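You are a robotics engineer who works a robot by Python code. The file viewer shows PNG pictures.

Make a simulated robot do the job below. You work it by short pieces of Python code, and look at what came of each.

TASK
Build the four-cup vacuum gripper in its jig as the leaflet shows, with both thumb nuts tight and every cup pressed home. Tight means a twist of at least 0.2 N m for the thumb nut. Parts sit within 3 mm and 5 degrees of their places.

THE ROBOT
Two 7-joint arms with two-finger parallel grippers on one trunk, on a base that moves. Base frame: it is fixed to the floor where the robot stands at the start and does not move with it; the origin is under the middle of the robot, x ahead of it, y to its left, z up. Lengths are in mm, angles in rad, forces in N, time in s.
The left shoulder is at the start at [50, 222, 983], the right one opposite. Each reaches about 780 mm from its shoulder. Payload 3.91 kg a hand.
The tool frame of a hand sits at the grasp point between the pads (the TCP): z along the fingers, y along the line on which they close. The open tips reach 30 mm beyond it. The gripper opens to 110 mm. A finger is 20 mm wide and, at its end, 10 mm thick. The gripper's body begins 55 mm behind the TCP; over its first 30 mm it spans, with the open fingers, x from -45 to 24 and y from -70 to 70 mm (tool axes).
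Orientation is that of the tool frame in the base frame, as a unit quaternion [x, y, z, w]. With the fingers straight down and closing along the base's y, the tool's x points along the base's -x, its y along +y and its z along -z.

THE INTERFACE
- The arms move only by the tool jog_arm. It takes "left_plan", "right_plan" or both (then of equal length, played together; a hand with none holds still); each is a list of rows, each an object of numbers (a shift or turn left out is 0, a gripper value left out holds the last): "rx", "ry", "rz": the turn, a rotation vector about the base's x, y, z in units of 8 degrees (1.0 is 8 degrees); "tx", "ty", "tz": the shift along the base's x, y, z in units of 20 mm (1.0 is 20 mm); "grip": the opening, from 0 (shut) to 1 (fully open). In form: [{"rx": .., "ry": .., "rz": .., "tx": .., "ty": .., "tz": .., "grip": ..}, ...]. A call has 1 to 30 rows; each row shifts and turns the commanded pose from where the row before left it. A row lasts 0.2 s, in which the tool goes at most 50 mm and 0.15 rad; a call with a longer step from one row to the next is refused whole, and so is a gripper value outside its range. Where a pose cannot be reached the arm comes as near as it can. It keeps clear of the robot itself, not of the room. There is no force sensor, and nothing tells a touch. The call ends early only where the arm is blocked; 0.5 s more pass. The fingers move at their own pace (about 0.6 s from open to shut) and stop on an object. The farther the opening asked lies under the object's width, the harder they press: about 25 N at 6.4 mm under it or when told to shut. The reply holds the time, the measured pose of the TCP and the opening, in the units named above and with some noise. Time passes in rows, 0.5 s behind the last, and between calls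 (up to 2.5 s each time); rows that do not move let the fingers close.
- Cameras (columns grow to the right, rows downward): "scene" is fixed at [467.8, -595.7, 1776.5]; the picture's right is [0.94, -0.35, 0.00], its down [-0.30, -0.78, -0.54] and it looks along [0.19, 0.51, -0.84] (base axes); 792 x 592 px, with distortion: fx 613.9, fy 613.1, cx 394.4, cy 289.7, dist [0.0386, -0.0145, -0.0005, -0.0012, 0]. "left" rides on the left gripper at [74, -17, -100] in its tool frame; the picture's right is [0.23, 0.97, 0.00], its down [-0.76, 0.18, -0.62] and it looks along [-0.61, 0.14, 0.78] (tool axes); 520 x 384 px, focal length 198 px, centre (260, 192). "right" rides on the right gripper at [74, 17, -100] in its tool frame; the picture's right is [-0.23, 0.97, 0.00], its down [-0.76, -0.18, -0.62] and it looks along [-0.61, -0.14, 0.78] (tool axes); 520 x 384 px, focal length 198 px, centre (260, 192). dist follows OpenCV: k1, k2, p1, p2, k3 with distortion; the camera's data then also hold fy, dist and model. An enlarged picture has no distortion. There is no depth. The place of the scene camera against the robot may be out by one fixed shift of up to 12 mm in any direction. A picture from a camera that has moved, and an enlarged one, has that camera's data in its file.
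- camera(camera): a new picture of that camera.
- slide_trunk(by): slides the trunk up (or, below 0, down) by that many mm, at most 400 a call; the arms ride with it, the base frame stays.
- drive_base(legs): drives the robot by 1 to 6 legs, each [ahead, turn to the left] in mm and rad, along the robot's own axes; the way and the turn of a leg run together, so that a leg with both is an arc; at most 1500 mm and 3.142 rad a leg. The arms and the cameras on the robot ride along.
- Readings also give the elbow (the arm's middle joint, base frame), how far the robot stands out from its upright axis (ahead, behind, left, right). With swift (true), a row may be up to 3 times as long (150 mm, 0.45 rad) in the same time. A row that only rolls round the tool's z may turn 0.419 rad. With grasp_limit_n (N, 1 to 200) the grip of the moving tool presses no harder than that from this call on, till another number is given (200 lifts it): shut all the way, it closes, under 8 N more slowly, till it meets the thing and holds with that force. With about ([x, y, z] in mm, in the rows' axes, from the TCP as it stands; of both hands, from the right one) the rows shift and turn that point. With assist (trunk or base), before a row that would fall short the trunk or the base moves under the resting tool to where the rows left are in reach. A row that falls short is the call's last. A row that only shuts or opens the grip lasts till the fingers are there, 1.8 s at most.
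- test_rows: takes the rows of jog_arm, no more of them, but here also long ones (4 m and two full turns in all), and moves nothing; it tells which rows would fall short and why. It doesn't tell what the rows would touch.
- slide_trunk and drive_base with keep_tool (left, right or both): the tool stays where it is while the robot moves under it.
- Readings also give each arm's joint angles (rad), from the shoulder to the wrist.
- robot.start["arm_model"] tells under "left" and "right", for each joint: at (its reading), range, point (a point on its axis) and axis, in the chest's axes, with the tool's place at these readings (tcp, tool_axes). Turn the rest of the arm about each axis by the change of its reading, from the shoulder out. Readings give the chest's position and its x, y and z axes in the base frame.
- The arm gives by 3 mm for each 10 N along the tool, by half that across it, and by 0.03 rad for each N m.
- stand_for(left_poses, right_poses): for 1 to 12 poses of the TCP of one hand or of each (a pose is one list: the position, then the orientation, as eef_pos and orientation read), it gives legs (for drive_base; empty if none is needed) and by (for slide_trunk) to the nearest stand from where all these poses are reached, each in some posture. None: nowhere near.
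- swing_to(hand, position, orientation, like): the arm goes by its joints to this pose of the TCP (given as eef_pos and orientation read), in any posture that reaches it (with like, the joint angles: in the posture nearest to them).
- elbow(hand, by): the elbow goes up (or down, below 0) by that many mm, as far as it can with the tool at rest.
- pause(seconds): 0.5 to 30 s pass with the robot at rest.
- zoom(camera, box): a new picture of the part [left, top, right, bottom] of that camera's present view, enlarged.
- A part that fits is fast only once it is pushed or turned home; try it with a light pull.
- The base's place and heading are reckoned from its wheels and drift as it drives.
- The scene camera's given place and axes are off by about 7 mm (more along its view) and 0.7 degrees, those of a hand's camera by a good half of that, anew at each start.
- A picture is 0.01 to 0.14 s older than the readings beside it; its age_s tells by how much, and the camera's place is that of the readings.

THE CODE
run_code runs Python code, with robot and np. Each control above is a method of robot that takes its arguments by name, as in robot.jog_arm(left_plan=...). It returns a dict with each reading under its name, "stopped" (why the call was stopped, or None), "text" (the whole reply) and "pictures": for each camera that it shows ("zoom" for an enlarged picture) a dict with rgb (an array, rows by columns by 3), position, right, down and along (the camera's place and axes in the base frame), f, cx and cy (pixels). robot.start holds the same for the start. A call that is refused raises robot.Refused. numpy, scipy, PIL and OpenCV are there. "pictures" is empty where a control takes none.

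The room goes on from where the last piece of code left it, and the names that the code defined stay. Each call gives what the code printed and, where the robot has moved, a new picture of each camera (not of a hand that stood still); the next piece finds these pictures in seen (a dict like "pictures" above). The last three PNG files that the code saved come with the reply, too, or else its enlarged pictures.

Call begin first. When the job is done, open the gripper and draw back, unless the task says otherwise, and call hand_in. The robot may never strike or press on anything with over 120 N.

Request:
begin()

```text
The code runs in /workdir/runs/start0.
t: 0.0
left_eef_pos: [340.2, 35.7, 1188.5]
left_orientation: [0.0, 1.0, 0.0, 0.001]
left_grip_width: 110.1
left_joint angles: [2.641, 0.143, -1.817, 1.063, -0.581, 2.011, -2.124]
left_elbow: [195.2, 242.8, 1243.1]
right_eef_pos: [370.7, -237.1, 1149.9]
right_orientation: [0.0, 1.0, 0.001, 0.0]
right_grip_width: 109.9
right_joint angles: [-0.325, 2.56, 0.878, 1.367, -0.667, 1.932, -2.553]
right_elbow: [145.4, -371.9, 1220.5]
trunk travel left (down, up): [-225.0, 257.0]
robot x, y, heading: [-0.9, -1.9, 0.004]
stands out: [418.0, 293.0, 316.0, 447.0]
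chest position: [0.5, -0.9, 983.4]
chest axes: [[1.0, 0.0, 0.0], [0.0, 1.0, 0.0], [0.0, 0.0, 1.0]]
at 0 s; pictures: scene, right, left
```

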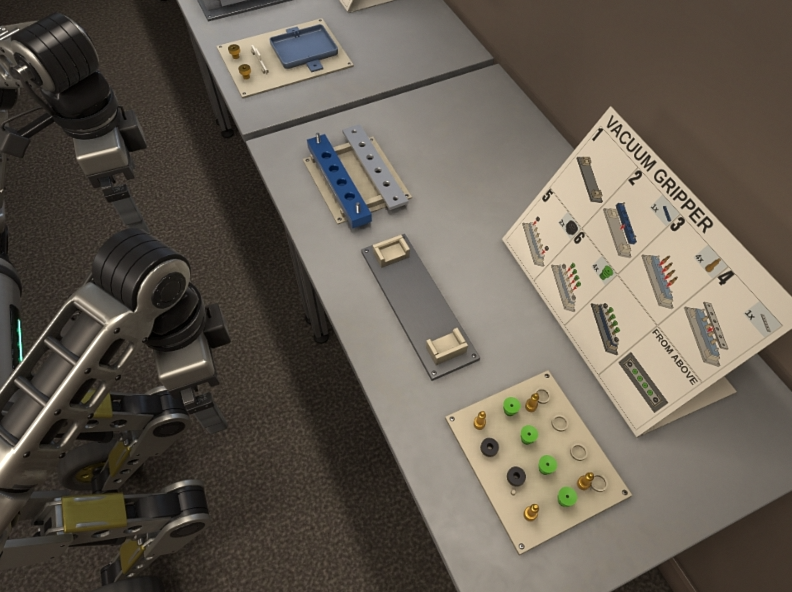

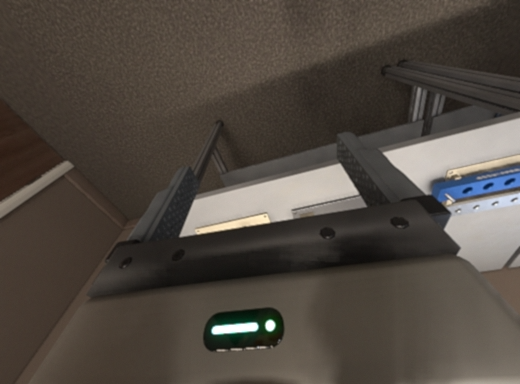

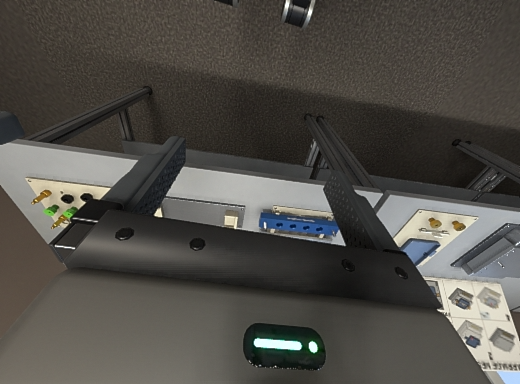

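```python
from PIL import Image
def save(p,name):
    Image.fromarray(p['rgb']).save(name)
for i,b in enumerate([[495,100,792,440],[500,130,680,290],[620,200,792,380]]):
    r=robot.zoom(camera='scene',box=b)
    p=r['pictures']['zoom']; print(p['rgb'].shape,{k:v for k,v in p.items() if k!='rgb'})
    save(p,f'z{i}.png')
print(robot.start.keys())
print(robot.start['arm_model'])
```

```text
(588, 792, 3) {'position': array([ 467.8, -595.7, 1776.5]), 'right': array([ 0.935 , -0.3545,  0.    ]), 'down': array([-0.2975, -0.7846, -0.544 ]), 'along': array([ 0.1929,  0.5086, -0.8391]), 'f': 1063.7, 'cx': 84.0, 'cy': 327.5, 'age_s': 0.118}
(588, 792, 3) {'position': array([ 467.8, -595.7, 1776.5]), 'right': array([ 0.935 , -0.3545,  0.    ]), 'down': array([-0.2975, -0.7846, -0.544 ]), 'along': array([ 0.1929,  0.5086, -0.8391]), 'f': 2259.6, 'cx': -320.3, 'cy': 586.3, 'age_s': 0.118}
(588, 792, 3) {'position': array([ 467.8, -595.7, 1776.5]), 'right': array([ 0.935 , -0.3545,  0.    ]), 'down': array([-0.2975, -0.7846, -0.544 ]), 'along': array([ 0.1929,  0.5086, -0.8391]), 'f': 2011.5, 'cx': -546.9, 'cy': 292.5, 'age_s': 0.118}
dict_keys(['stopped', 'text', 't', 'left_eef_pos', 'left_orientation', 'left_grip_width', 'left_joint angles', 'left_elbow', 'right_eef_pos', 'right_orientation', 'right_grip_width', 'right_joint angles', 'right_elbow', 'trunk travel left (down, up)', 'robot x, y, heading', 'stands out', 'chest position', 'chest axes', 'pictures', 'arm_model'])
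{'left': {'at': [2.64138, 0.14399, -1.81654, 1.0636, -0.58119, 2.00992, -2.12459], 'range': [[-1.15192, 2.96706], [-0.40143, 2.56563], [-2.56563, 2.56563], [0.03491, 2.51327], [-2.86234, 2.86234], [-2.00713, 2.00713], [-3.00197, 3.00197]], 'point': [[50.0, 157.8, 0.0], [50.0, 222.2, 0.0], [92.4, 235.0, 77.5], [196.9, 245.7, 258.5], [246.3, 186.6, 313.0], [339.4, 36.0, 396.5], [339.4, 35.9, 341.5]], 'axis': [[0.0, -1.0, 0.0], [-0.8775, 0.0, 0.4796], [-0.4746, -0.1434, -0.8684], [0.8344, 0.2407, -0.4958], [-0.4755, 0.7694, -0.4265], [0.8505, 0.526, 0.0009], [-0.0015, 0.0008, 1.0]], 'slides': [False, False, False, False, False, False, False], 'tcp': [339.7, 35.8, 206.5], 'tool_axes': [[-1.0, -0.0002, -0.0015], [-0.0002, 1.0, -0.0008], [0.0015, -0.0008, -1.0]]}, 'right': {'at': [-0.32498, 2.55987, 0.87877, 1.36659, -0.66602, 1.93208, -2.55394], 'range': [[-1.15192, 2.96706], [-0.40143, 2.56563], [-2.56563, 2.56563], [0.03491, 2.51327], [-2.86234, 2.86234], [-2.00713, 2.00713], [-3.00197, 3.00197]], 'point': [[50.0, -157.8, 0.0], [50.0, -222.2, 0.0], [73.8, -271.3, 70.7], [144.2, -372.9, 239.6], [218.1, -338.5, 286.9], [370.6, -236.9, 356.1], [370.6, -236.9, 301.1]], 'axis': [[0.0, -1.0, 0.0], [-0.9477, 0.0, 0.3192], [0.2667, -0.5495, 0.7918], [-0.6177, 0.5331, 0.5781], [0.7785, 0.5185, 0.3536], [-0.5544, 0.8322, 0.0001], [0.0, 0.0001, -1.0]], 'slides': [False, False, False, False, False, False, False], 'tcp': [370.6, -236.9, 166.1], 'tool_axes': [[-1.0, 0.0, 0.0], [0.0, 1.0, 0.0001], [0.0, 0.0001, -1.0]]}}
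at 0 s; pictures: z0.png, z1.png, z2.png
```

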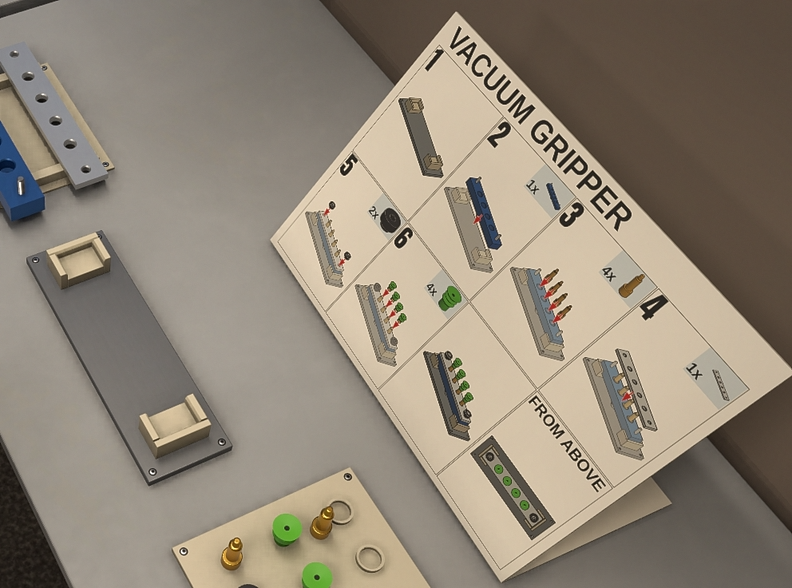

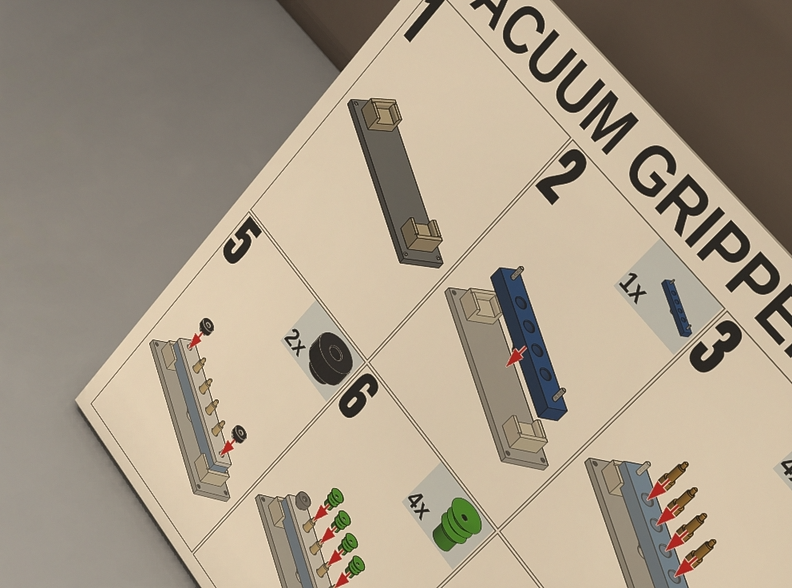

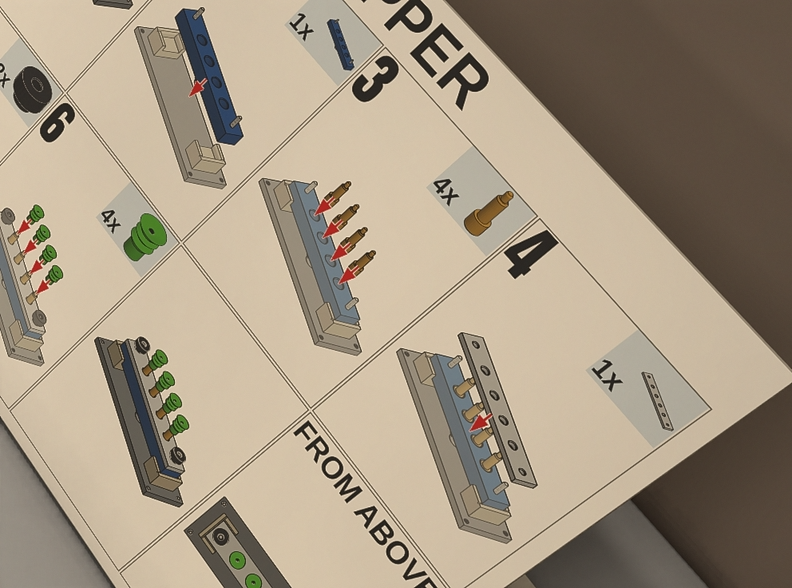

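```python
Z={}
for i,b in enumerate([[440,360,640,560],[290,115,430,235],[350,225,500,385]]):
    r=robot.zoom(camera='scene',box=b)
    p=r['pictures']['zoom']; Z[i]=p; print(p['rgb'].shape,{k:v for k,v in p.items() if k!='rgb'})
    save(p,f'z{i}.png')
```

```text
(588, 792, 3) {'position': array([ 467.8, -595.7, 1776.5]), 'right': array([ 0.935 , -0.3545,  0.    ]), 'down': array([-0.2975, -0.7846, -0.544 ]), 'along': array([ 0.1929,  0.5086, -0.8391]), 'f': 1814.0, 'cx': -32.5, 'cy': -207.3, 'age_s': 0.118}
(588, 792, 3) {'position': array([ 467.8, -595.7, 1776.5]), 'right': array([ 0.935 , -0.3545,  0.    ]), 'down': array([-0.2975, -0.7846, -0.544 ]), 'along': array([ 0.1929,  0.5086, -0.8391]), 'f': 3013.8, 'cx': 564.4, 'cy': 855.6, 'age_s': 0.118}
(588, 792, 3) {'position': array([ 467.8, -595.7, 1776.5]), 'right': array([ 0.935 , -0.3545,  0.    ]), 'down': array([-0.2975, -0.7846, -0.544 ]), 'along': array([ 0.1929,  0.5086, -0.8391]), 'f': 2252.6, 'cx': 283.7, 'cy': 237.5, 'age_s': 0.118}
at 0 s; pictures: z0.png, z1.png, z2.png
```

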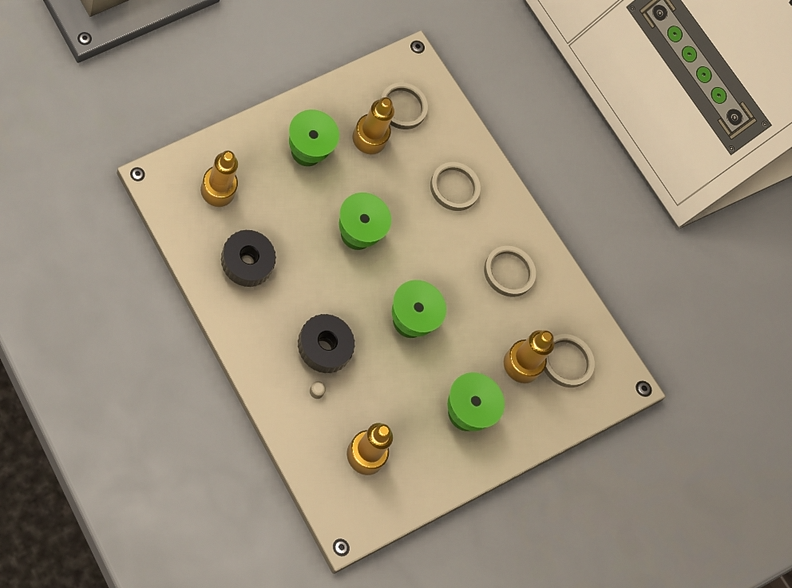

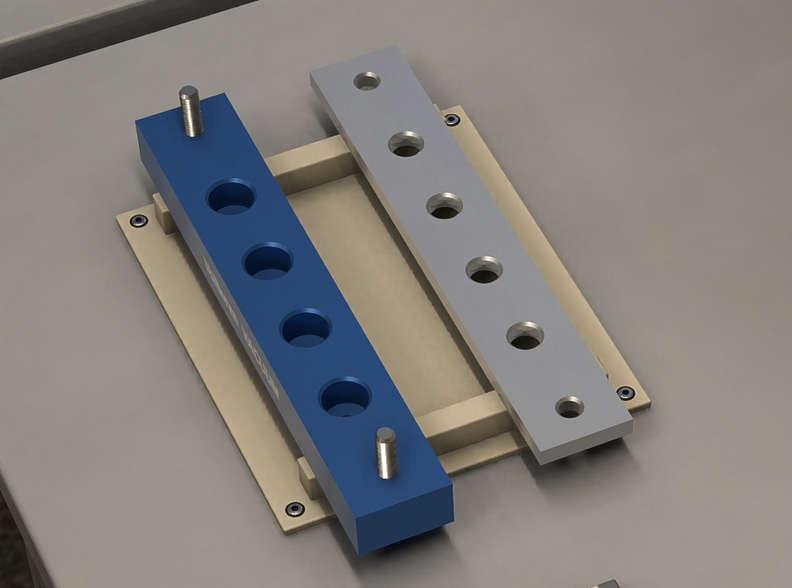

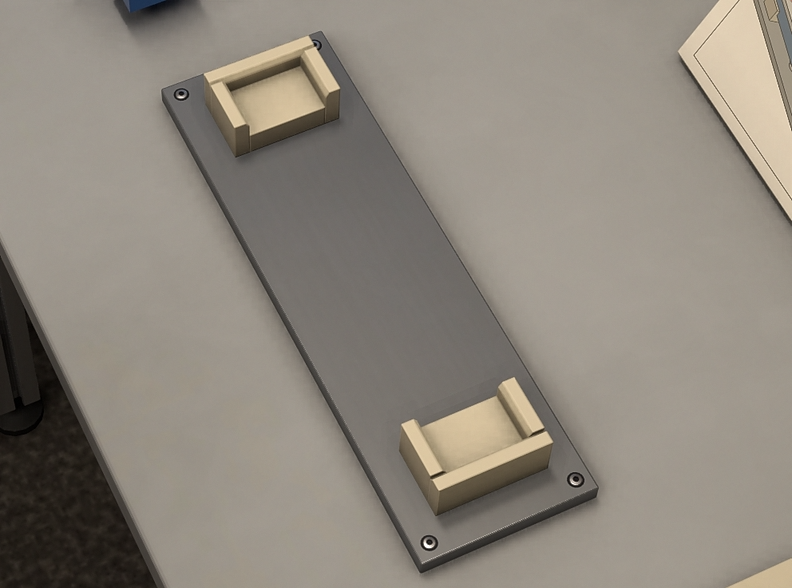

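```python
import cv2
def zoom(cam,b,name=None):
    r=robot.zoom(camera=cam,box=[float(x) for x in b]); p=r['pictures']['zoom']
    if name: save(p,name)
    return p
P=[zoom('scene',b) for b in ([590,180,722,279],[640,240,772,339],[510,205,642,304],[550,260,682,359],[660,290,792,389],[570,325,702,424])]
# rotate for legibility
def rot(im,a):
    return np.array(Image.fromarray(im).rotate(a,resample=Image.BICUBIC,expand=False))
ims=[p['rgb'] for p in P]
for i in range(3):
    Image.fromarray(np.hstack([ims[2*i],ims[2*i+1]])).save(f'z{i}.png')
```

```text
at 0 s; pictures: z0.png, z1.png, z2.png
```

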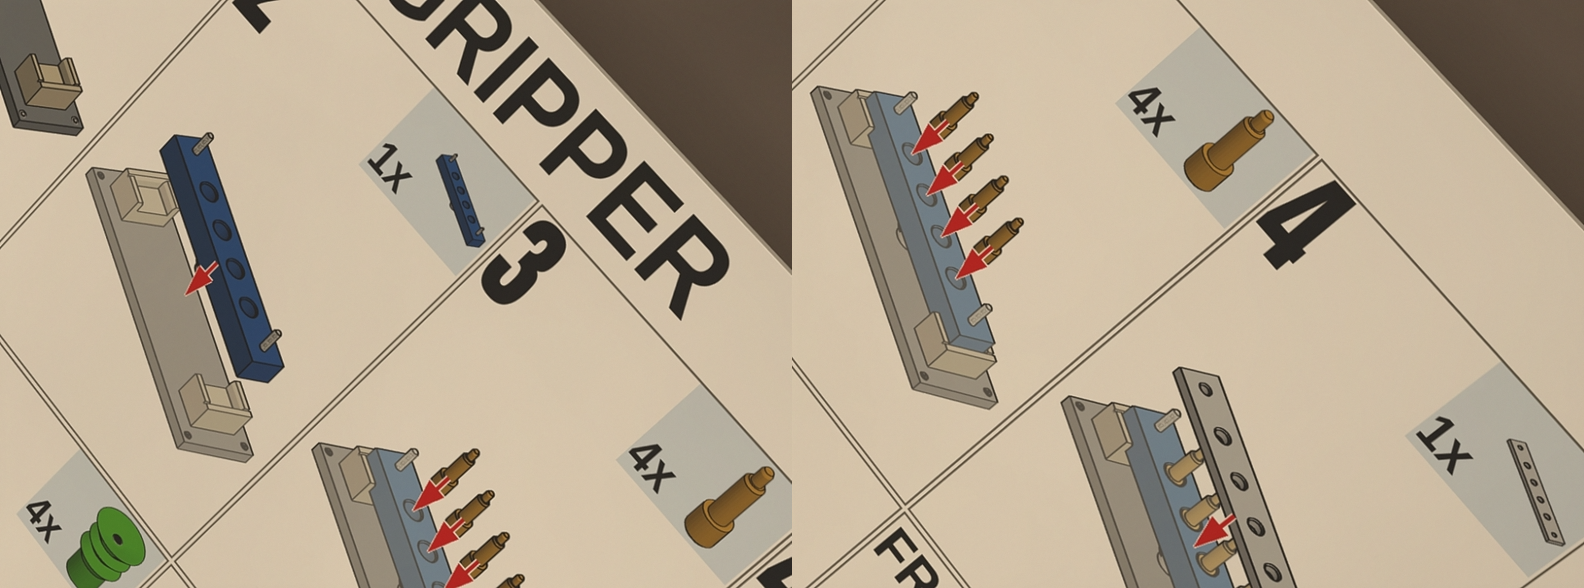

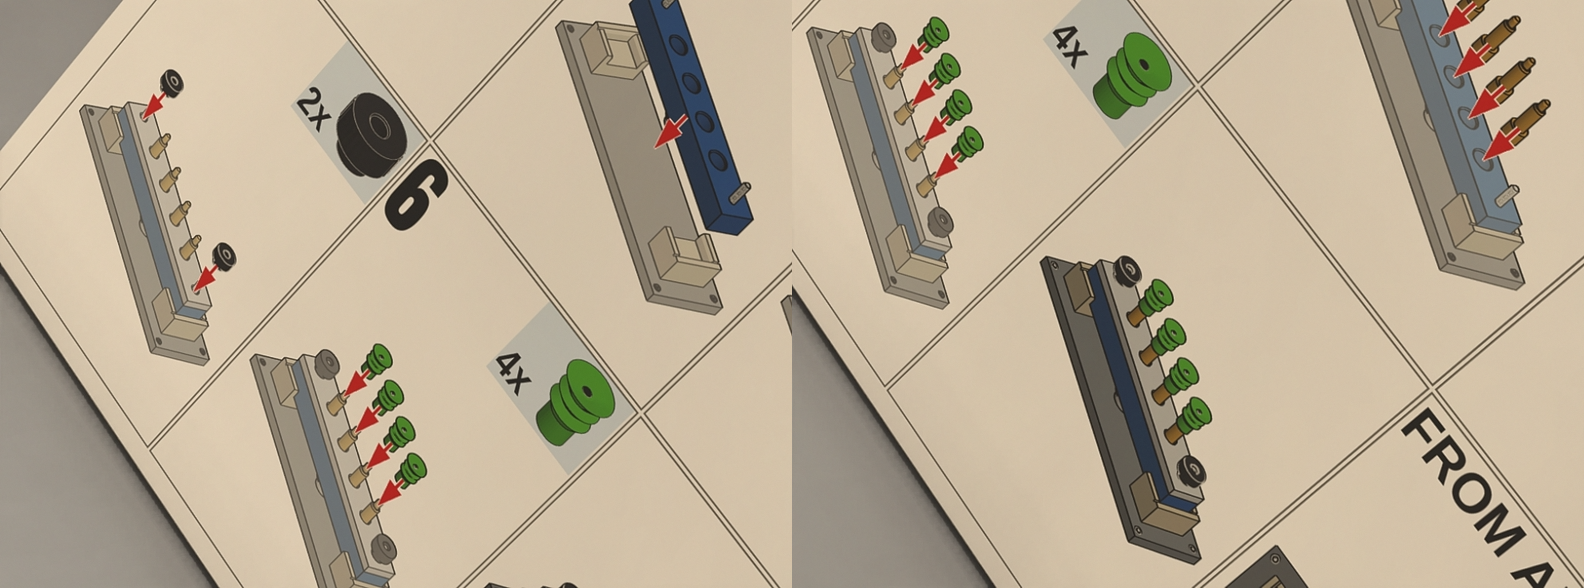

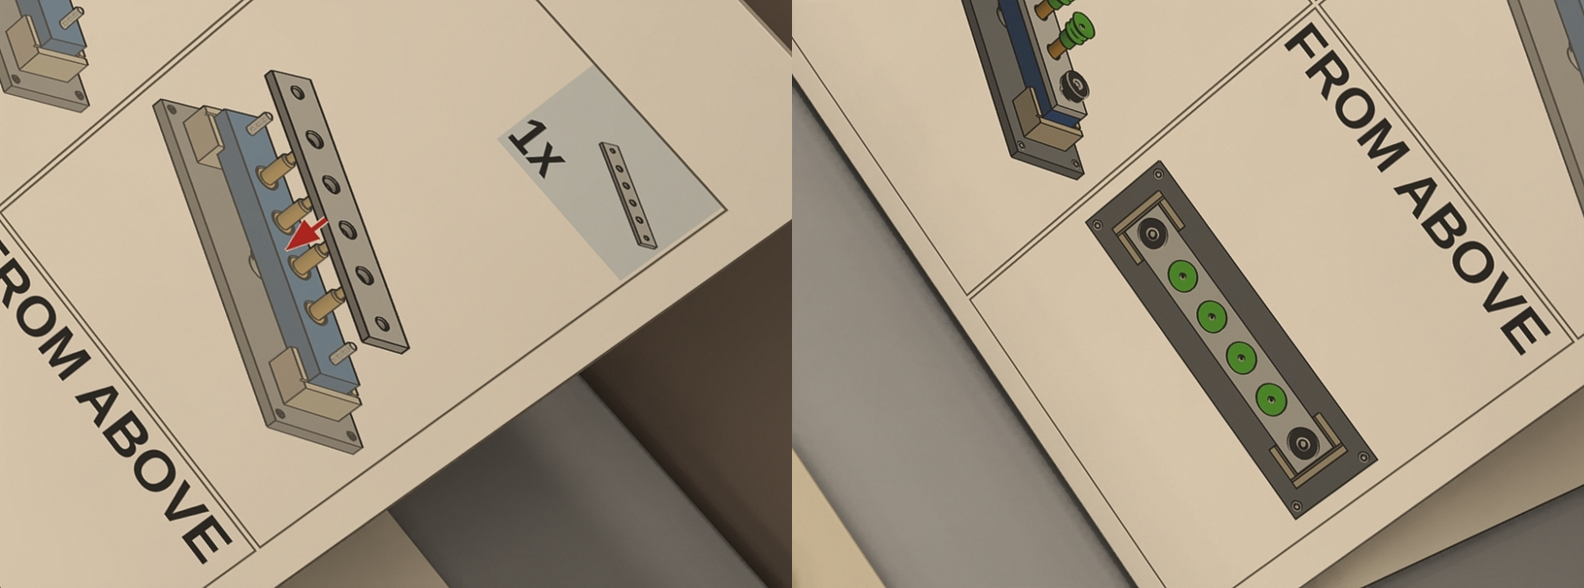

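```python
from scipy.spatial.transform import Rotation as Rot
np.set_printoptions(precision=2,suppress=True,linewidth=150)
def ray(p,u,v):
    if 'dist' in p and p.get('dist') is not None:
        K=np.array([[p['f'],0,p['cx']],[0,p.get('fy',p['f']),p['cy']],[0,0,1.]])
        x,y=cv2.undistortPoints(np.array([[[u,v]]],float),K,np.array(p['dist'],float))[0,0]
    else:
        x=(u-p['cx'])/p['f']; y=(v-p['cy'])/p['f']
    d=np.array(p['right'])*x+np.array(p['down'])*y+np.array(p['along'])
    return np.array(p['position'],float),d/np.linalg.norm(d)
def onz(p,u,v,z):
    o,d=ray(p,u,v); return o+d*(z-o[2])/d[2]
def tri(rays):
    A=np.zeros((3,3));b=np.zeros(3)
    for o,d in rays:
        M=np.eye(3)-np.outer(d,d);A+=M;b+=M@o
    X=np.linalg.solve(A,b)
    return X,[float(np.linalg.norm(np.cross(X-o,d))) for o,d in rays]
def proj(p,X):
    d=np.asarray(X,float)-p['position']; z=d@p['along']
    return np.stack([p['cx']+p['f']*(d@p['right'])/z,p['cy']+p['f']*(d@p['down'])/z],-1)
S=robot.start['pictures']
for k in S: print(k,{a:b for a,b in S[k].items() if a!='rgb'})
a=zoom('left',[240,180,360,270],'z0.png')
b=zoom('left',[10,150,130,240],'z1.png')
print({k:v for k,v in a.items() if k!='rgb'})
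```

```text
scene {'position': array([ 467.8, -595.7, 1776.5]), 'right': array([ 0.94, -0.35,  0.  ]), 'down': array([-0.3 , -0.78, -0.54]), 'along': array([ 0.19,  0.51, -0.84]), 'f': 613.9, 'cx': 394.4, 'cy': 289.7, 'fy': 613.1, 'dist': array([ 0.04, -0.01, -0.  , -0.  ,  0.  ]), 'model': 'radial', 'age_s': 0.118}
right {'position': array([ 296.1, -218.3, 1249.3]), 'right': array([ 0.23,  0.97, -0.  ]), 'down': array([ 0.76, -0.18,  0.62]), 'along': array([ 0.61, -0.14, -0.78]), 'f': 198.5, 'cx': 260.0, 'cy': 192.0, 'age_s': 0.049}
left {'position': array([ 264.5,   18.9, 1290.1]), 'right': array([-0.23,  0.97, -0.  ]), 'down': array([0.76, 0.18, 0.62]), 'along': array([ 0.61,  0.14, -0.78]), 'f': 198.5, 'cx': 260.0, 'cy': 192.0, 'age_s': 0.05}
{'position': array([ 264.5,   18.9, 1290.1]), 'right': array([-0.23,  0.97, -0.  ]), 'down': array([0.76, 0.18, 0.62]), 'along': array([ 0.61,  0.14, -0.78]), 'f': 847.1, 'cx': 89.3, 'cy': 51.2, 'age_s': 0.05}
at 0 s; pictures: z0.png, z1.png
```

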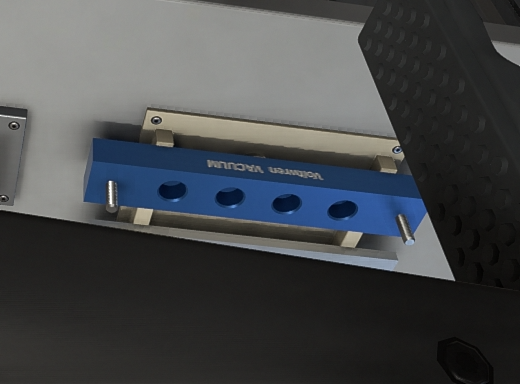

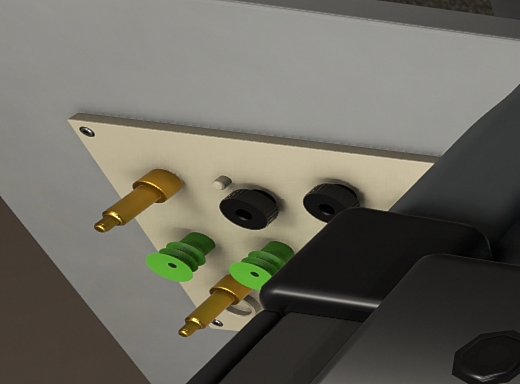

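```python
print('rest screw near-right',tri([ray(Z[1],295,509),ray(a,156,121)]))
print('rest screw near-left',tri([ray(Z[1],139,220),ray(a,397,150)]))
print('stud right top',tri([ray(Z[1],385,434),ray(a,112,208)]))
print('stud left top',tri([ray(Z[1],189,91),ray(a,409,241)]))
print('hole1',tri([ray(Z[1],344,397),ray(a,172,191)]))
print('hole4',tri([ray(Z[1],231,195),ray(a,342,210)]))
print('jig screw',tri([ray(Z[2],181,94),ray(a,14,126)]))
print('tray screw',tri([ray(Z[0],341,547),ray(b,87,132)]))
print('stem tip',tri([ray(Z[0],383,431),ray(b,98,229)]))
print('cup',tri([ray(Z[0],476,401),ray(b,172,266)]))
print('nut',tri([ray(Z[0],327,340),ray(b,243,210)]))
```

```text
rest screw near-right (array([639.04, 149.76, 865.56]), [5.065271434470331, 5.065271434470377])
rest screw near-left (array([624.82, 319.19, 868.44]), [5.254577782996064, 5.2545777829962415])
stud right top (array([670.61, 126.  , 921.62]), [4.397061224212659, 4.397061224212782])
stud left top (array([654.01, 325.07, 924.38]), [4.841212849409696, 4.841212849409683])
hole1 (array([666.74, 166.64, 901.54]), [4.790296508242441, 4.790296508242629])
hole4 (array([657.38, 284.29, 902.86]), [4.69204892499815, 4.692048924998051])
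jig screw (array([661.33,  56.26, 870.73]), [4.640211757061353, 4.640211757061312])
tray screw (array([ 693.47, -501.05,  867.36]), [2.589596235746107, 2.5895962357462627])
stem tip (array([ 722.35, -468.03,  916.45]), [2.4609940775502075, 2.460994077550256])
cup (array([ 777.78, -467.59,  892.17]), [2.755270404104882, 2.7552704041050466])
nut (array([ 726.25, -415.07,  881.96]), [1.4366069794235328, 1.4366069794237215])
at 0 s; pictures: none, as the robot has not moved
```

```python
sc=S['scene']
for n,(u,v,z) in dict(edge1=(247,140,862),edge2=(460,591,862),leaf1=(503,240,862),leaf2=(638,436,862),back=(497,64,862)).items():
    print(n,onz(sc,u,v,z))
for n,(u,v,z) in dict(j1=(181,94,870),j2=(317,45,870),j3=(429,543,870),j4=(576,480,870)).items(): print(n,onz(Z[2],u,v,z))
for n,(u,v,z) in dict(p1=(367,81,890),p6=(570,407,890)).items(): print(n,onz(Z[1],u,v,z))
for n,(u,v,z) in dict(s1=(228,156,916),s2=(385,103,916),s3=(544,336,916),s4=(383,431,916),c1=(313,134,892),c2=(365,218,892),c3=(419,307,892),c4=(476,401,892),n1=(249,254,882),n2=(327,340,882)).items(): print(n,onz(Z[0],u,v,z))
print('leaf top',onz(sc,611,107,1100),onz(sc,611,107,1050))
D=[0,1,0,0]
Q=lambda yaw:list((Rot.from_euler('z',yaw,degrees=True)*Rot.from_quat(D)).as_quat())
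r=robot.stand_for(left_poses=[[662,225,900]+Q(90),[735,230,900]+Q(90),[705,-80,900]+Q(90)],right_poses=[[705,-80,920]+Q(0),[705,20,920]+Q(0),[830,-470,900]+Q(0),[700,-470,900]+Q(0)])
print(r['text'])
```

```text
edge1 [522.03 418.17 862.  ]
edge2 [ 589.7  -522.59  862.  ]
leaf1 [907.47  -9.71 862.  ]
leaf2 [ 931.82 -423.22  862.  ]
back [1121.2   456.95  862.  ]
j1 [658.49  51.96 870.  ]
j2 [733.3   56.67 870.  ]
j3 [ 679.18 -219.02  870.  ]
j4 [ 752.78 -213.84  870.  ]
p1 [731.64 334.15 890.  ]
p6 [747.18 134.81 890.  ]
s1 [ 710.68 -322.9   916.  ]
s2 [ 797.55 -325.41  916.  ]
s3 [ 812.12 -457.49  916.  ]
s4 [ 720.29 -469.34  916.  ]
c1 [ 763.75 -319.99  892.  ]
c2 [ 767.96 -369.72  892.  ]
c3 [ 771.68 -419.47  892.  ]
c4 [ 775.39 -469.18  892.  ]
n1 [ 707.88 -363.19  882.  ]
n2 [ 724.98 -415.93  882.  ]
leaf top [1075.07   19.2  1100.  ] [1119.95   64.64 1050.  ]
legs: [[0.0, -0.197], [382.4, 0.0], [0.0, 0.197]]
by: 0.0
at 0 s; pictures: scene
```

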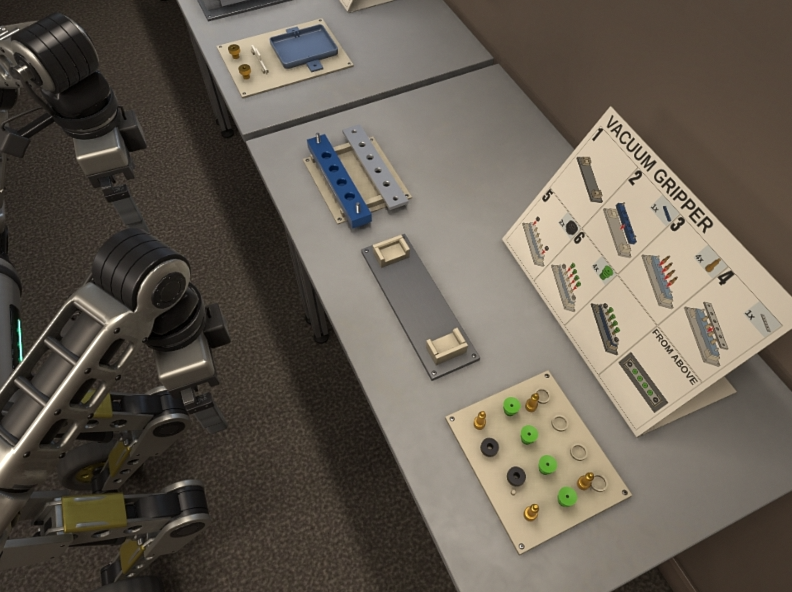

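```python
r=robot.slide_trunk(by=150); print(r['text'])
r=robot.drive_base(legs=[[0,-0.35],[220,0],[0,0.35+0.07]]); print(r['text'])
```

```text
t: 2.3
left_eef_pos: [339.7, 35.9, 1338.9]
left_orientation: [0.0, 1.0, 0.0, 0.001]
left_grip_width: 110.1
left_joint angles: [2.642, 0.143, -1.817, 1.059, -0.581, 2.012, -2.126]
left_elbow: [198.5, 248.6, 1391.3]
right_eef_pos: [370.7, -237.2, 1298.2]
right_orientation: [0.0, 1.0, 0.001, 0.0]
right_grip_width: 109.9
right_joint angles: [-0.326, 2.56, 0.881, 1.363, -0.667, 1.936, -2.553]
right_elbow: [145.8, -375.3, 1370.0]
trunk travel left (down, up): [-375.0, 107.0]
robot x, y, heading: [-0.9, -1.9, 0.004]
stands out: [418.0, 293.0, 315.0, 447.0]
chest position: [0.2, 0.2, 1132.3]
chest axes: [[1.0, 0.0, -0.0002], [0.0, 1.0, 0.0], [0.0002, 0.0, 1.0]]
t: 6.7
left_eef_pos: [539.8, -16.7, 1339.3]
left_orientation: [-0.034, 0.999, -0.001, 0.0]
left_grip_width: 110.1
left_joint angles: [2.641, 0.141, -1.815, 1.058, -0.583, 2.014, -2.126]
left_elbow: [384.1, 180.9, 1388.5]
right_eef_pos: [589.0, -285.9, 1298.7]
right_orientation: [-0.034, 0.999, 0.0, -0.001]
right_grip_width: 109.9
right_joint angles: [-0.326, 2.56, 0.881, 1.363, -0.667, 1.936, -2.553]
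right_elbow: [371.8, -438.3, 1371.2]
trunk travel left (down, up): [-374.0, 109.0]
robot x, y, heading: [203.3, -78.4, 0.067]
stands out: [418.0, 293.0, 315.0, 447.0]
chest position: [203.3, -76.1, 1132.2]
chest axes: [[0.9976, 0.0686, -0.0001], [-0.0686, 0.9976, -0.0002], [0.0, 0.0002, 1.0]]
at 7 s; pictures: scene, right, left
```

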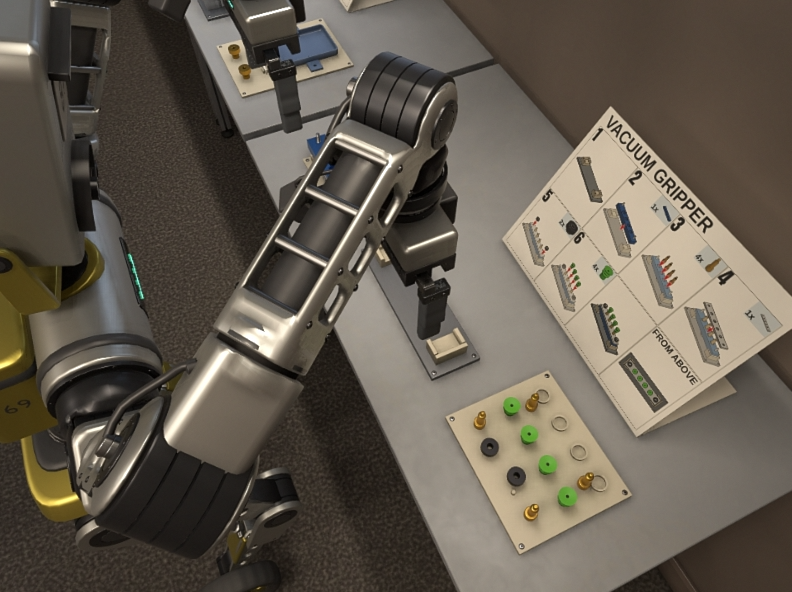

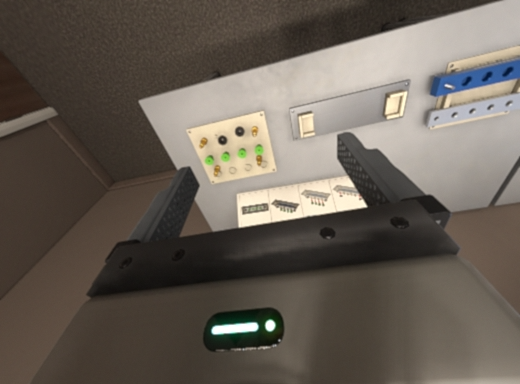

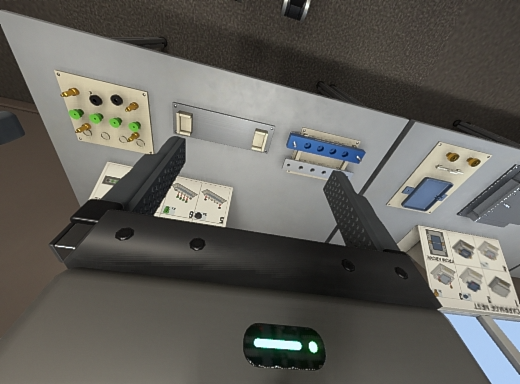

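```python
from scipy.optimize import least_squares
AM=robot.start['arm_model']
last={'r':r}
def fk(h,q,full=False):
    m=AM[h]; R=np.eye(3); t=np.zeros(3); pts=[]
    for i in range(7):
        ax=np.array(m['axis'][i]); ax=ax/np.linalg.norm(ax); p=np.array(m['point'][i])
        pts.append(R@p+t)
        Ri=Rot.from_rotvec(ax*(q[i]-m['at'][i])).as_matrix()
        t=t+R@(p-Ri@p); R=R@Ri
    P=R@np.array(m['tcp'])+t; Rt=R@np.array(m['tool_axes']).T
    return (P,Rt,pts) if full else (P,Rt)
def chest(r):
    return np.array(r['chest position']),np.array(r['chest axes']).T
for h in ('left','right'):
    c,C=chest(r); P,Rt,pts=fk(h,r[h+'_joint angles'],True)
    print(h,c+C@P,r[h+'_eef_pos'],Rot.from_matrix(C@Rt).as_quat(),c+C@pts[3],r[h+'_elbow'])
def RY(yaw): return Rot.from_euler('z',yaw,degrees=True)*Rot.from_quat([0,1,0,0])
def ik(h,P,Rw,c,C,q0,w=0.02):
    m=AM[h]; lo,hi=np.array(m['range']).T
    Pc=C.T@(np.array(P)-c); Rc=C.T@Rw.as_matrix()
    q0=np.clip(q0,lo+1e-3,hi-1e-3)
    def f(q):
        p,R=fk(h,q)
        return np.r_[(p-Pc)/100,Rot.from_matrix(R@Rc.T).as_rotvec()*2,w*(q-q0)]
    s=least_squares(f,q0,bounds=(lo,hi))
    e=f(s.x); return s.x,np.linalg.norm(e[:3])*100,np.linalg.norm(e[3:6])/2
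for x0 in (300,340):
  c=np.array([x0,-70,1132.]);C=Rot.from_euler('z',0.07).as_matrix()
  print('x0',x0)
  for h,P,y in [('left',[662,225,900],94),('left',[662,225,900],-86),('left',[705,-80,900],94),('left',[705,-80,900],-86),('right',[705,-80,910],4),('right',[705,-80,910],94),('right',[705,-80,910],-86),('right',[812,-457,900],4),('right',[812,-457,900],94),('right',[697,20,910],4),('right',[714,-180,910],4)]:
    q,e1,e2=ik(h,P,RY(y),c,C,np.array(r[h+'_joint angles']))
    print(h,P,y,q,round(e1,1),round(e2,3),c+C@fk(h,q,True)[2][3])
```

```text
left [ 539.77  -17.26 1339.43] [539.8, -16.7, 1339.3] [-0.03  1.    0.    0.  ] [ 383.04  181.68 1390.65] [384.1, 180.9, 1388.5]
right [ 589.18 -287.35 1299.1 ] [589.0, -285.9, 1298.7] [-0.03  1.   -0.   -0.  ] [ 372.95 -438.09 1371.81] [371.8, -438.3, 1371.2]
x0 300
left [662, 225, 900] 94 [ 2.18  0.95 -2.48  2.05 -1.43  1.08 -0.67] 0.1 0.0 [ 476.25  401.13 1223.16]
left [662, 225, 900] -86 [ 2.18  0.76 -2.57  2.31 -1.91  1.01 -3.  ] 42.5 0.346 [ 512.01  365.99 1245.73]
left [705, -80, 900] 94 [ 2.27 -0.33 -2.57  1.58 -0.39  0.71 -0.66] 0.0 0.0 [ 565.78   64.95 1297.08]
left [705, -80, 900] -86 [ 1.73  0.11 -1.88  1.72 -1.57  1.26 -3.  ] 15.9 0.156 [ 627.76  190.   1172.55]
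right [705, -80, 910] 4 [-1.15  2.57  1.03  2.03 -1.39  0.96 -1.82] 50.6 0.199 [ 615.91 -418.69 1227.94]
right [705, -80, 910] 94 [-1.15  2.57  1.03  2.17 -1.66  0.94 -3.  ] 50.6 0.299 [ 615.93 -418.73 1227.85]
right [705, -80, 910] -86 [-1.15  2.57  1.03  2.03 -1.39  0.96 -0.25] 50.6 0.199 [ 615.92 -418.69 1227.94]
right [812, -457, 900] 4 [-1.06  2.22  0.57  1.37 -1.11  1.11 -2.96] 0.0 0.0 [ 554.33 -505.15 1210.86]
right [812, -457, 900] 94 [-0.89  2.57 -0.26  1.42 -2.86 -0.69 -2.4 ] 24.6 0.309 [ 581.21 -439.89 1271.31]
right [697, 20, 910] 4 [-1.15  2.57  1.08  2.09 -1.41  0.81 -1.73] 111.7 0.387 [ 615.77 -418.27 1228.89]
right [714, -180, 910] 4 [-1.15  2.57  0.94  1.93 -1.35  1.1  -1.96] 0.0 0.0 [ 615.63 -419.58 1227.48]
x0 340
left [662, 225, 900] 94 [ 2.15  1.11 -2.41  2.21 -1.55  1.18 -0.58] 0.1 0.0 [ 483.96  424.41 1198.63]
left [662, 225, 900] -86 [ 2.2   0.83 -2.57  2.41 -1.91  1.07 -3.  ] 40.7 0.302 [ 539.04  378.6  1241.07]
left [705, -80, 900] 94 [ 2.39 -0.39 -2.57  1.74 -0.25  0.59 -0.69] 0.0 0.0 [ 579.62   44.71 1318.06]
left [705, -80, 900] -86 [ 1.68  0.14 -1.82  1.8  -1.57  1.32 -3.  ] 7.9 0.075 [ 668.29  197.53 1159.38]
right [705, -80, 910] 4 [-1.15  2.57  1.05  2.13 -1.42  0.97 -1.7 ] 46.0 0.182 [ 655.87 -418.54 1228.28]
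right [705, -80, 910] 94 [-1.15  2.57  1.05  2.23 -1.61  0.96 -3.  ] 46.0 0.241 [ 655.87 -418.53 1228.28]
right [705, -80, 910] -86 [-1.15  2.57  1.05  2.13 -1.42  0.97 -0.13] 46.0 0.182 [ 655.87 -418.54 1228.28]
right [812, -457, 900] 4 [-0.93  2.11  0.51  1.57 -1.22  1.1  -2.86] 0.0 0.0 [ 561.42 -528.88 1213.9 ]
right [812, -457, 900] 94 [-0.79  2.57 -0.33  1.62 -2.86 -0.58 -2.45] 23.1 0.286 [ 604.14 -442.29 1292.46]
right [697, 20, 910] 4 [-1.15  2.57  1.1   2.17 -1.44  0.81 -1.64] 108.0 0.377 [ 655.72 -418.14 1229.21]
right [714, -180, 910] 4 [-1.07  2.57  0.87  2.09 -1.37  1.03 -1.83] 0.0 0.0 [ 647.69 -420.8  1244.7 ]
at 7 s; pictures: none, as the robot has not moved
```

```python
rng=np.random.default_rng(0)
def sols(h,P,Rw,c,C,n=25):
    lo,hi=np.array(AM[h]['range']).T; out=[]
    for k in range(n):
        q,e1,e2=ik(h,P,Rw,c,C,rng.uniform(lo,hi),w=0.002)
        if e1<0.5 and e2<0.01:
            el=c+C@fk(h,q,True)[2][3]
            out.append((min((q-lo)[:6].min(),(hi-q)[:6].min()),q,el))
    out.sort(key=lambda t:-t[0]); return out
c=np.array([320,-70,1132.]);C=Rot.from_euler('z',0.07).as_matrix()
for h,P,y in [('left',[705,-80,900],94),('right',[705,-80,910],4),('right',[812,-457,900],4)]:
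    print(h,P,y)
    for m,q,el in sols(h,P,RY(y),c,C,40)[:12]: print(round(m,2),q,el)
```

```text
left [705, -80, 900] 94
0.52 [ 1.52  0.15 -1.65  1.66 -1.63  1.49 -0.06] [ 648.46  201.81 1115.57]
0.5 [ 1.77  0.1  -1.92  1.66 -1.4   1.23 -0.07] [ 646.45  186.75 1183.21]
0.48 [ 1.82  0.08 -1.98  1.66 -1.34  1.17 -0.09] [ 643.99  180.35 1198.48]
0.41 [ 1.95  0.01 -2.13  1.66  1.96 -1.02  3.  ] [ 634.92  160.67 1232.98]
0.41 [ 1.95  0.01 -2.13  1.66  1.96 -1.02  3.  ] [ 634.91  160.66 1232.99]
0.28 [ 1.28  0.14 -1.39  1.66 -1.85  1.73 -0.1 ] [ 638.07  197.91 1050.62]
0.17 [ 1.17  0.11 -1.27  1.66  1.18 -1.84  3.  ] [ 628.76  189.45 1020.33]
0.17 [ 1.17  0.11 -1.27  1.66  1.18 -1.84  3.  ] [ 628.76  189.45 1020.33]
0.17 [ 1.17  0.11 -1.27  1.66  1.18 -1.84  3.  ] [ 628.76  189.45 1020.33]
0.0 [ 1.    0.04 -1.08  1.66  0.98 -2.01  2.91] [609.65 168.45 978.41]
0.0 [ 1.    0.04 -1.08  1.66 -2.16  2.01 -0.23] [609.63 168.43 978.38]
0.0 [ 2.32 -0.36 -2.57  1.66 -0.33  0.65 -0.66] [ 573.86   56.24 1308.02]
right [705, -80, 910] 4
0.66 [ 1.74  0.37 -1.87  1.86 -1.48  1.3  -1.69] [ 672.55 -356.92 1174.7 ]
0.65 [ 1.69  0.38 -1.81  1.86  1.62 -1.36  1.46] [ 673.45 -360.54 1160.22]
0.65 [ 1.79  0.35 -1.92  1.86  1.69 -1.26  1.45] [ 671.41 -353.4  1186.3 ]
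0.56 [ 1.86  0.32 -2.    1.86 -1.39  1.18 -1.7 ] [ 668.52 -345.88 1206.28]
0.56 [ 1.87  0.32 -2.01  1.86  1.76 -1.17  1.44] [ 668.23 -345.21 1207.87]
0.54 [ 1.88  0.31 -2.03  1.86  1.78 -1.16  1.43] [ 667.41 -343.27 1212.25]
0.54 [ 1.57  0.4  -1.68  1.86  1.54 -1.47  1.46] [ 673.57 -365.38 1129.93]
0.5 [ 1.92  0.3  -2.07  1.86 -1.33  1.12 -1.72] [ 665.43 -338.79 1221.58]
0.26 [ 1.28  0.38 -1.35  1.86  1.34 -1.75  1.42] [ 663.78 -362.   1054.18]
0.23 [ 2.15  0.13 -2.33  1.86  2.08 -0.85  1.3 ] [ 643.33 -295.62 1281.74]
0.14 [ 1.16  0.35 -1.22  1.86  1.24 -1.86  1.39] [ 655.33 -353.78 1023.2 ]
0.07 [ 2.28 -0.02 -2.5   1.86 -0.77  0.68 -2.03] [ 619.29 -253.74 1313.98]
right [812, -457, 900] 4
0.64 [ 1.72  1.15 -1.91  1.47 -1.49  1.37 -2.84] [ 541.77 -541.86 1145.67]
0.61 [ 1.65  1.16 -1.82  1.47 -1.52  1.4  -2.83] [ 540.63 -542.85 1138.11]
0.49 [ 1.35  1.16 -1.41  1.47  1.49 -1.52  0.3 ] [ 537.11 -543.69 1105.78]
0.41 [ 1.88  1.12 -2.15  1.47  1.74 -1.29  0.29] [ 545.55 -537.48 1166.53]
0.3 [ 1.96 -0.1   2.27  1.47 -2.1  -1.02 -1.08] [ 664.16 -254.26 1232.74]
0.28 [ 1.93 -0.12  2.22  1.47 -2.05 -1.05 -1.1 ] [ 665.93 -247.92 1225.21]
0.26 [ 1.91 -0.14  2.19  1.47 -2.01 -1.08 -1.12] [ 667.15 -243.33 1219.23]
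0.25 [-0.89  2.31  0.28  1.47 -0.94  0.96 -3.  ] [ 571.52 -491.61 1245.87]
0.22 [ 1.84 -0.18  2.09  1.47  1.23  1.15  1.99] [ 669.87 -232.29 1202.42]
0.22 [ 1.84 -0.18  2.09  1.47  1.23  1.15  1.99] [ 669.92 -232.05 1202.01]
0.22 [ 0.85  1.03 -0.66  1.47 -1.95  1.79 -2.9 ] [ 537.09 -526.33 1035.74]
0.2 [-0.87  2.37  0.2   1.47  2.3  -0.91  0.09] [ 577.13 -480.   1256.25]
at 7 s; pictures: none, as the robot has not moved
```

```python
r=robot.pause(seconds=0.5)
c,C=chest(r)
qr,e1,e2=ik('right',[590,-380,1120],RY(4),c,C,np.array([1.8,0.7,-1.92,1.7,1.6,-1.3,1.0])); print(qr,e1,e2,c+C@fk('right',qr,True)[2][3])
ql,e1,e2=ik('left',[560,180,1120],RY(94),c,C,np.array([1.8,0.6,-1.92,1.8,-1.4,1.3,-0.3])); print(ql,e1,e2,c+C@fk('left',ql,True)[2][3])
r=robot.swing_to(hand='left',position=[560,180,1120],orientation=list(RY(94).as_quat()),like=list(ql)); print(r['text'])
r=robot.swing_to(hand='right',position=[590,-380,1120],orientation=list(RY(4).as_quat()),like=list(qr)); print(r['text'])
```

```text
[ 2.19  1.21 -1.7   1.88  1.93 -1.93  0.73] 0.015592487238671963 3.1806282295006225e-05 [ 389.58 -557.95 1202.83]
[ 2.18  0.96 -1.71  1.92 -1.11  1.79 -0.58] 0.012428857343774882 3.4975906067741285e-05 [ 376.59  390.73 1237.72]
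t: 9.4
left_eef_pos: [559.5, 179.9, 1119.2]
left_orientation: [0.732, -0.682, -0.002, -0.002]
left_grip_width: 110.1
left_joint angles: [2.147, 0.956, -1.662, 1.918, -1.126, 1.815, -0.567]
left_elbow: [383.0, 391.3, 1232.7]
right_eef_pos: [589.0, -285.9, 1298.9]
right_orientation: [-0.034, 0.999, 0.0, -0.001]
right_grip_width: 109.9
right_joint angles: [-0.326, 2.56, 0.881, 1.363, -0.667, 1.936, -2.553]
right_elbow: [371.8, -438.3, 1371.2]
trunk travel left (down, up): [-374.0, 109.0]
robot x, y, heading: [203.3, -78.4, 0.069]
stands out: [443.0, 293.0, 518.0, 447.0]
chest position: [203.2, -76.3, 1132.3]
chest axes: [[0.9976, 0.0689, 0.0001], [-0.0689, 0.9976, 0.0], [-0.0001, 0.0, 1.0]]
t: 16.3
left_eef_pos: [559.5, 179.6, 1119.0]
left_orientation: [0.731, -0.683, -0.002, 0.0]
left_grip_width: 110.1
left_joint angles: [2.122, 0.956, -1.628, 1.916, -1.133, 1.831, -0.564]
left_elbow: [383.5, 391.9, 1231.3]
right_eef_pos: [589.9, -380.0, 1120.4]
right_orientation: [-0.037, 0.999, 0.0, 0.001]
right_grip_width: 109.9
right_joint angles: [2.243, 1.206, -1.758, 1.885, 1.941, -1.913, 0.714]
right_elbow: [387.7, -553.3, 1205.8]
trunk travel left (down, up): [-374.0, 109.0]
robot x, y, heading: [203.3, -78.4, 0.069]
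stands out: [443.0, 293.0, 517.0, 558.0]
chest position: [203.3, -76.3, 1131.9]
chest axes: [[0.9976, 0.0689, 0.0], [-0.0689, 0.9976, 0.0], [0.0, 0.0, 1.0]]
at 16 s; pictures: scene, right, left
```

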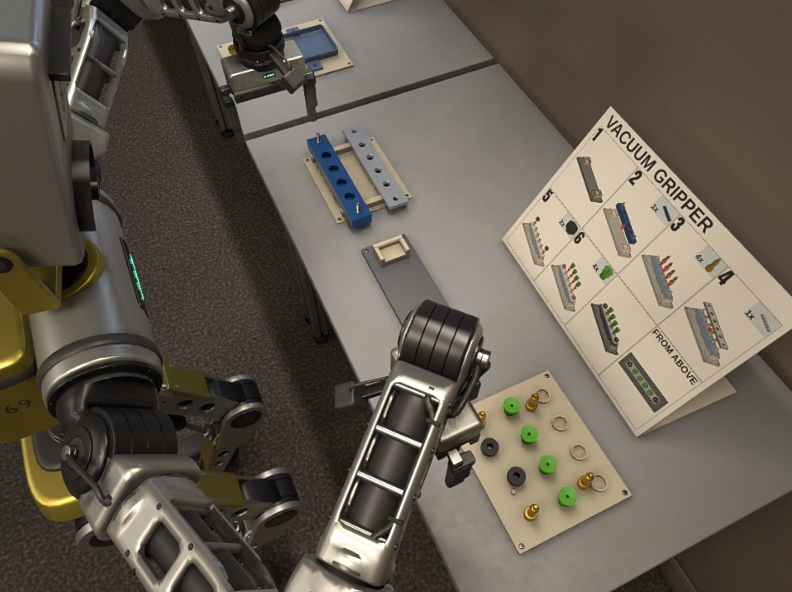

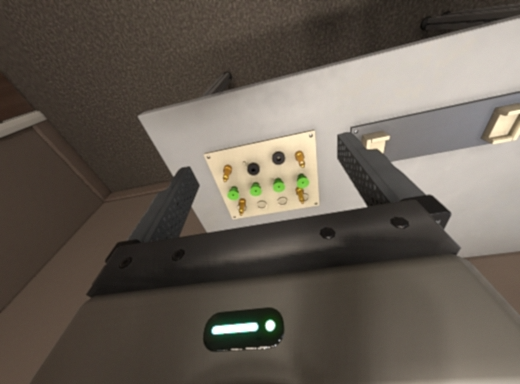

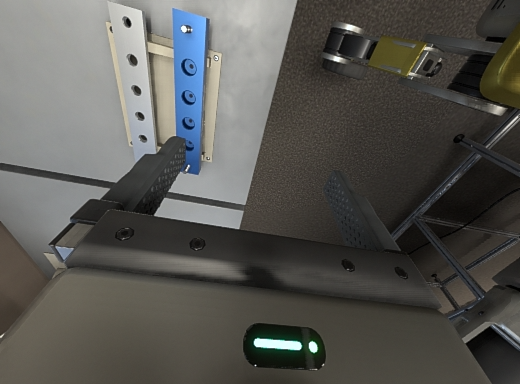

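```python
r=robot.drive_base(legs=[[115,0]]); print(r['text'])
rs=[robot.camera(camera='left') for i in range(8)]
print(rs[0].keys())
for x in rs:
    print(x.get('t'),x.get('left_eef_pos'),x.get('left_orientation'),x['pictures']['left']['position'],[round(float(v),4) for v in x['pictures']['left']['along']])
```

```text
t: 17.8
left_eef_pos: [673.0, 187.5, 1119.3]
left_orientation: [0.731, -0.683, -0.002, -0.001]
left_grip_width: 110.1
left_joint angles: [2.122, 0.956, -1.628, 1.916, -1.133, 1.831, -0.564]
left_elbow: [493.6, 397.6, 1231.0]
right_eef_pos: [703.1, -371.2, 1120.2]
right_orientation: [-0.038, 0.999, 0.0, 0.001]
right_grip_width: 109.9
right_joint angles: [2.243, 1.206, -1.758, 1.883, 1.941, -1.913, 0.714]
right_elbow: [497.4, -552.7, 1204.4]
trunk travel left (down, up): [-374.0, 109.0]
robot x, y, heading: [315.9, -66.9, 0.068]
stands out: [444.0, 293.0, 517.0, 558.0]
chest position: [316.7, -67.6, 1132.0]
chest axes: [[0.9976, 0.0689, -0.0004], [-0.0689, 0.9976, 0.0], [0.0004, 0.0, 1.0]]
dict_keys(['stopped', 'text', 'taken', 'pictures'])
None None None [ 694.3  114.8 1219.8] [-0.1845, 0.5989, -0.7793]
None None None [ 694.3  114.8 1219.8] [-0.1845, 0.5989, -0.7793]
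None None None [ 694.3  114.8 1219.8] [-0.1845, 0.5989, -0.7793]
None None None [ 694.3  114.8 1219.8] [-0.1845, 0.5989, -0.7793]
None None None [ 694.3  114.8 1219.8] [-0.1845, 0.5989, -0.7793]
None None None [ 694.3  114.8 1219.8] [-0.1845, 0.5989, -0.7793]
None None None [ 694.3  114.8 1219.8] [-0.1845, 0.5989, -0.7793]
None None None [ 694.3  114.8 1219.8] [-0.1845, 0.5989, -0.7793]
at 18 s; pictures: scene, right, left
```

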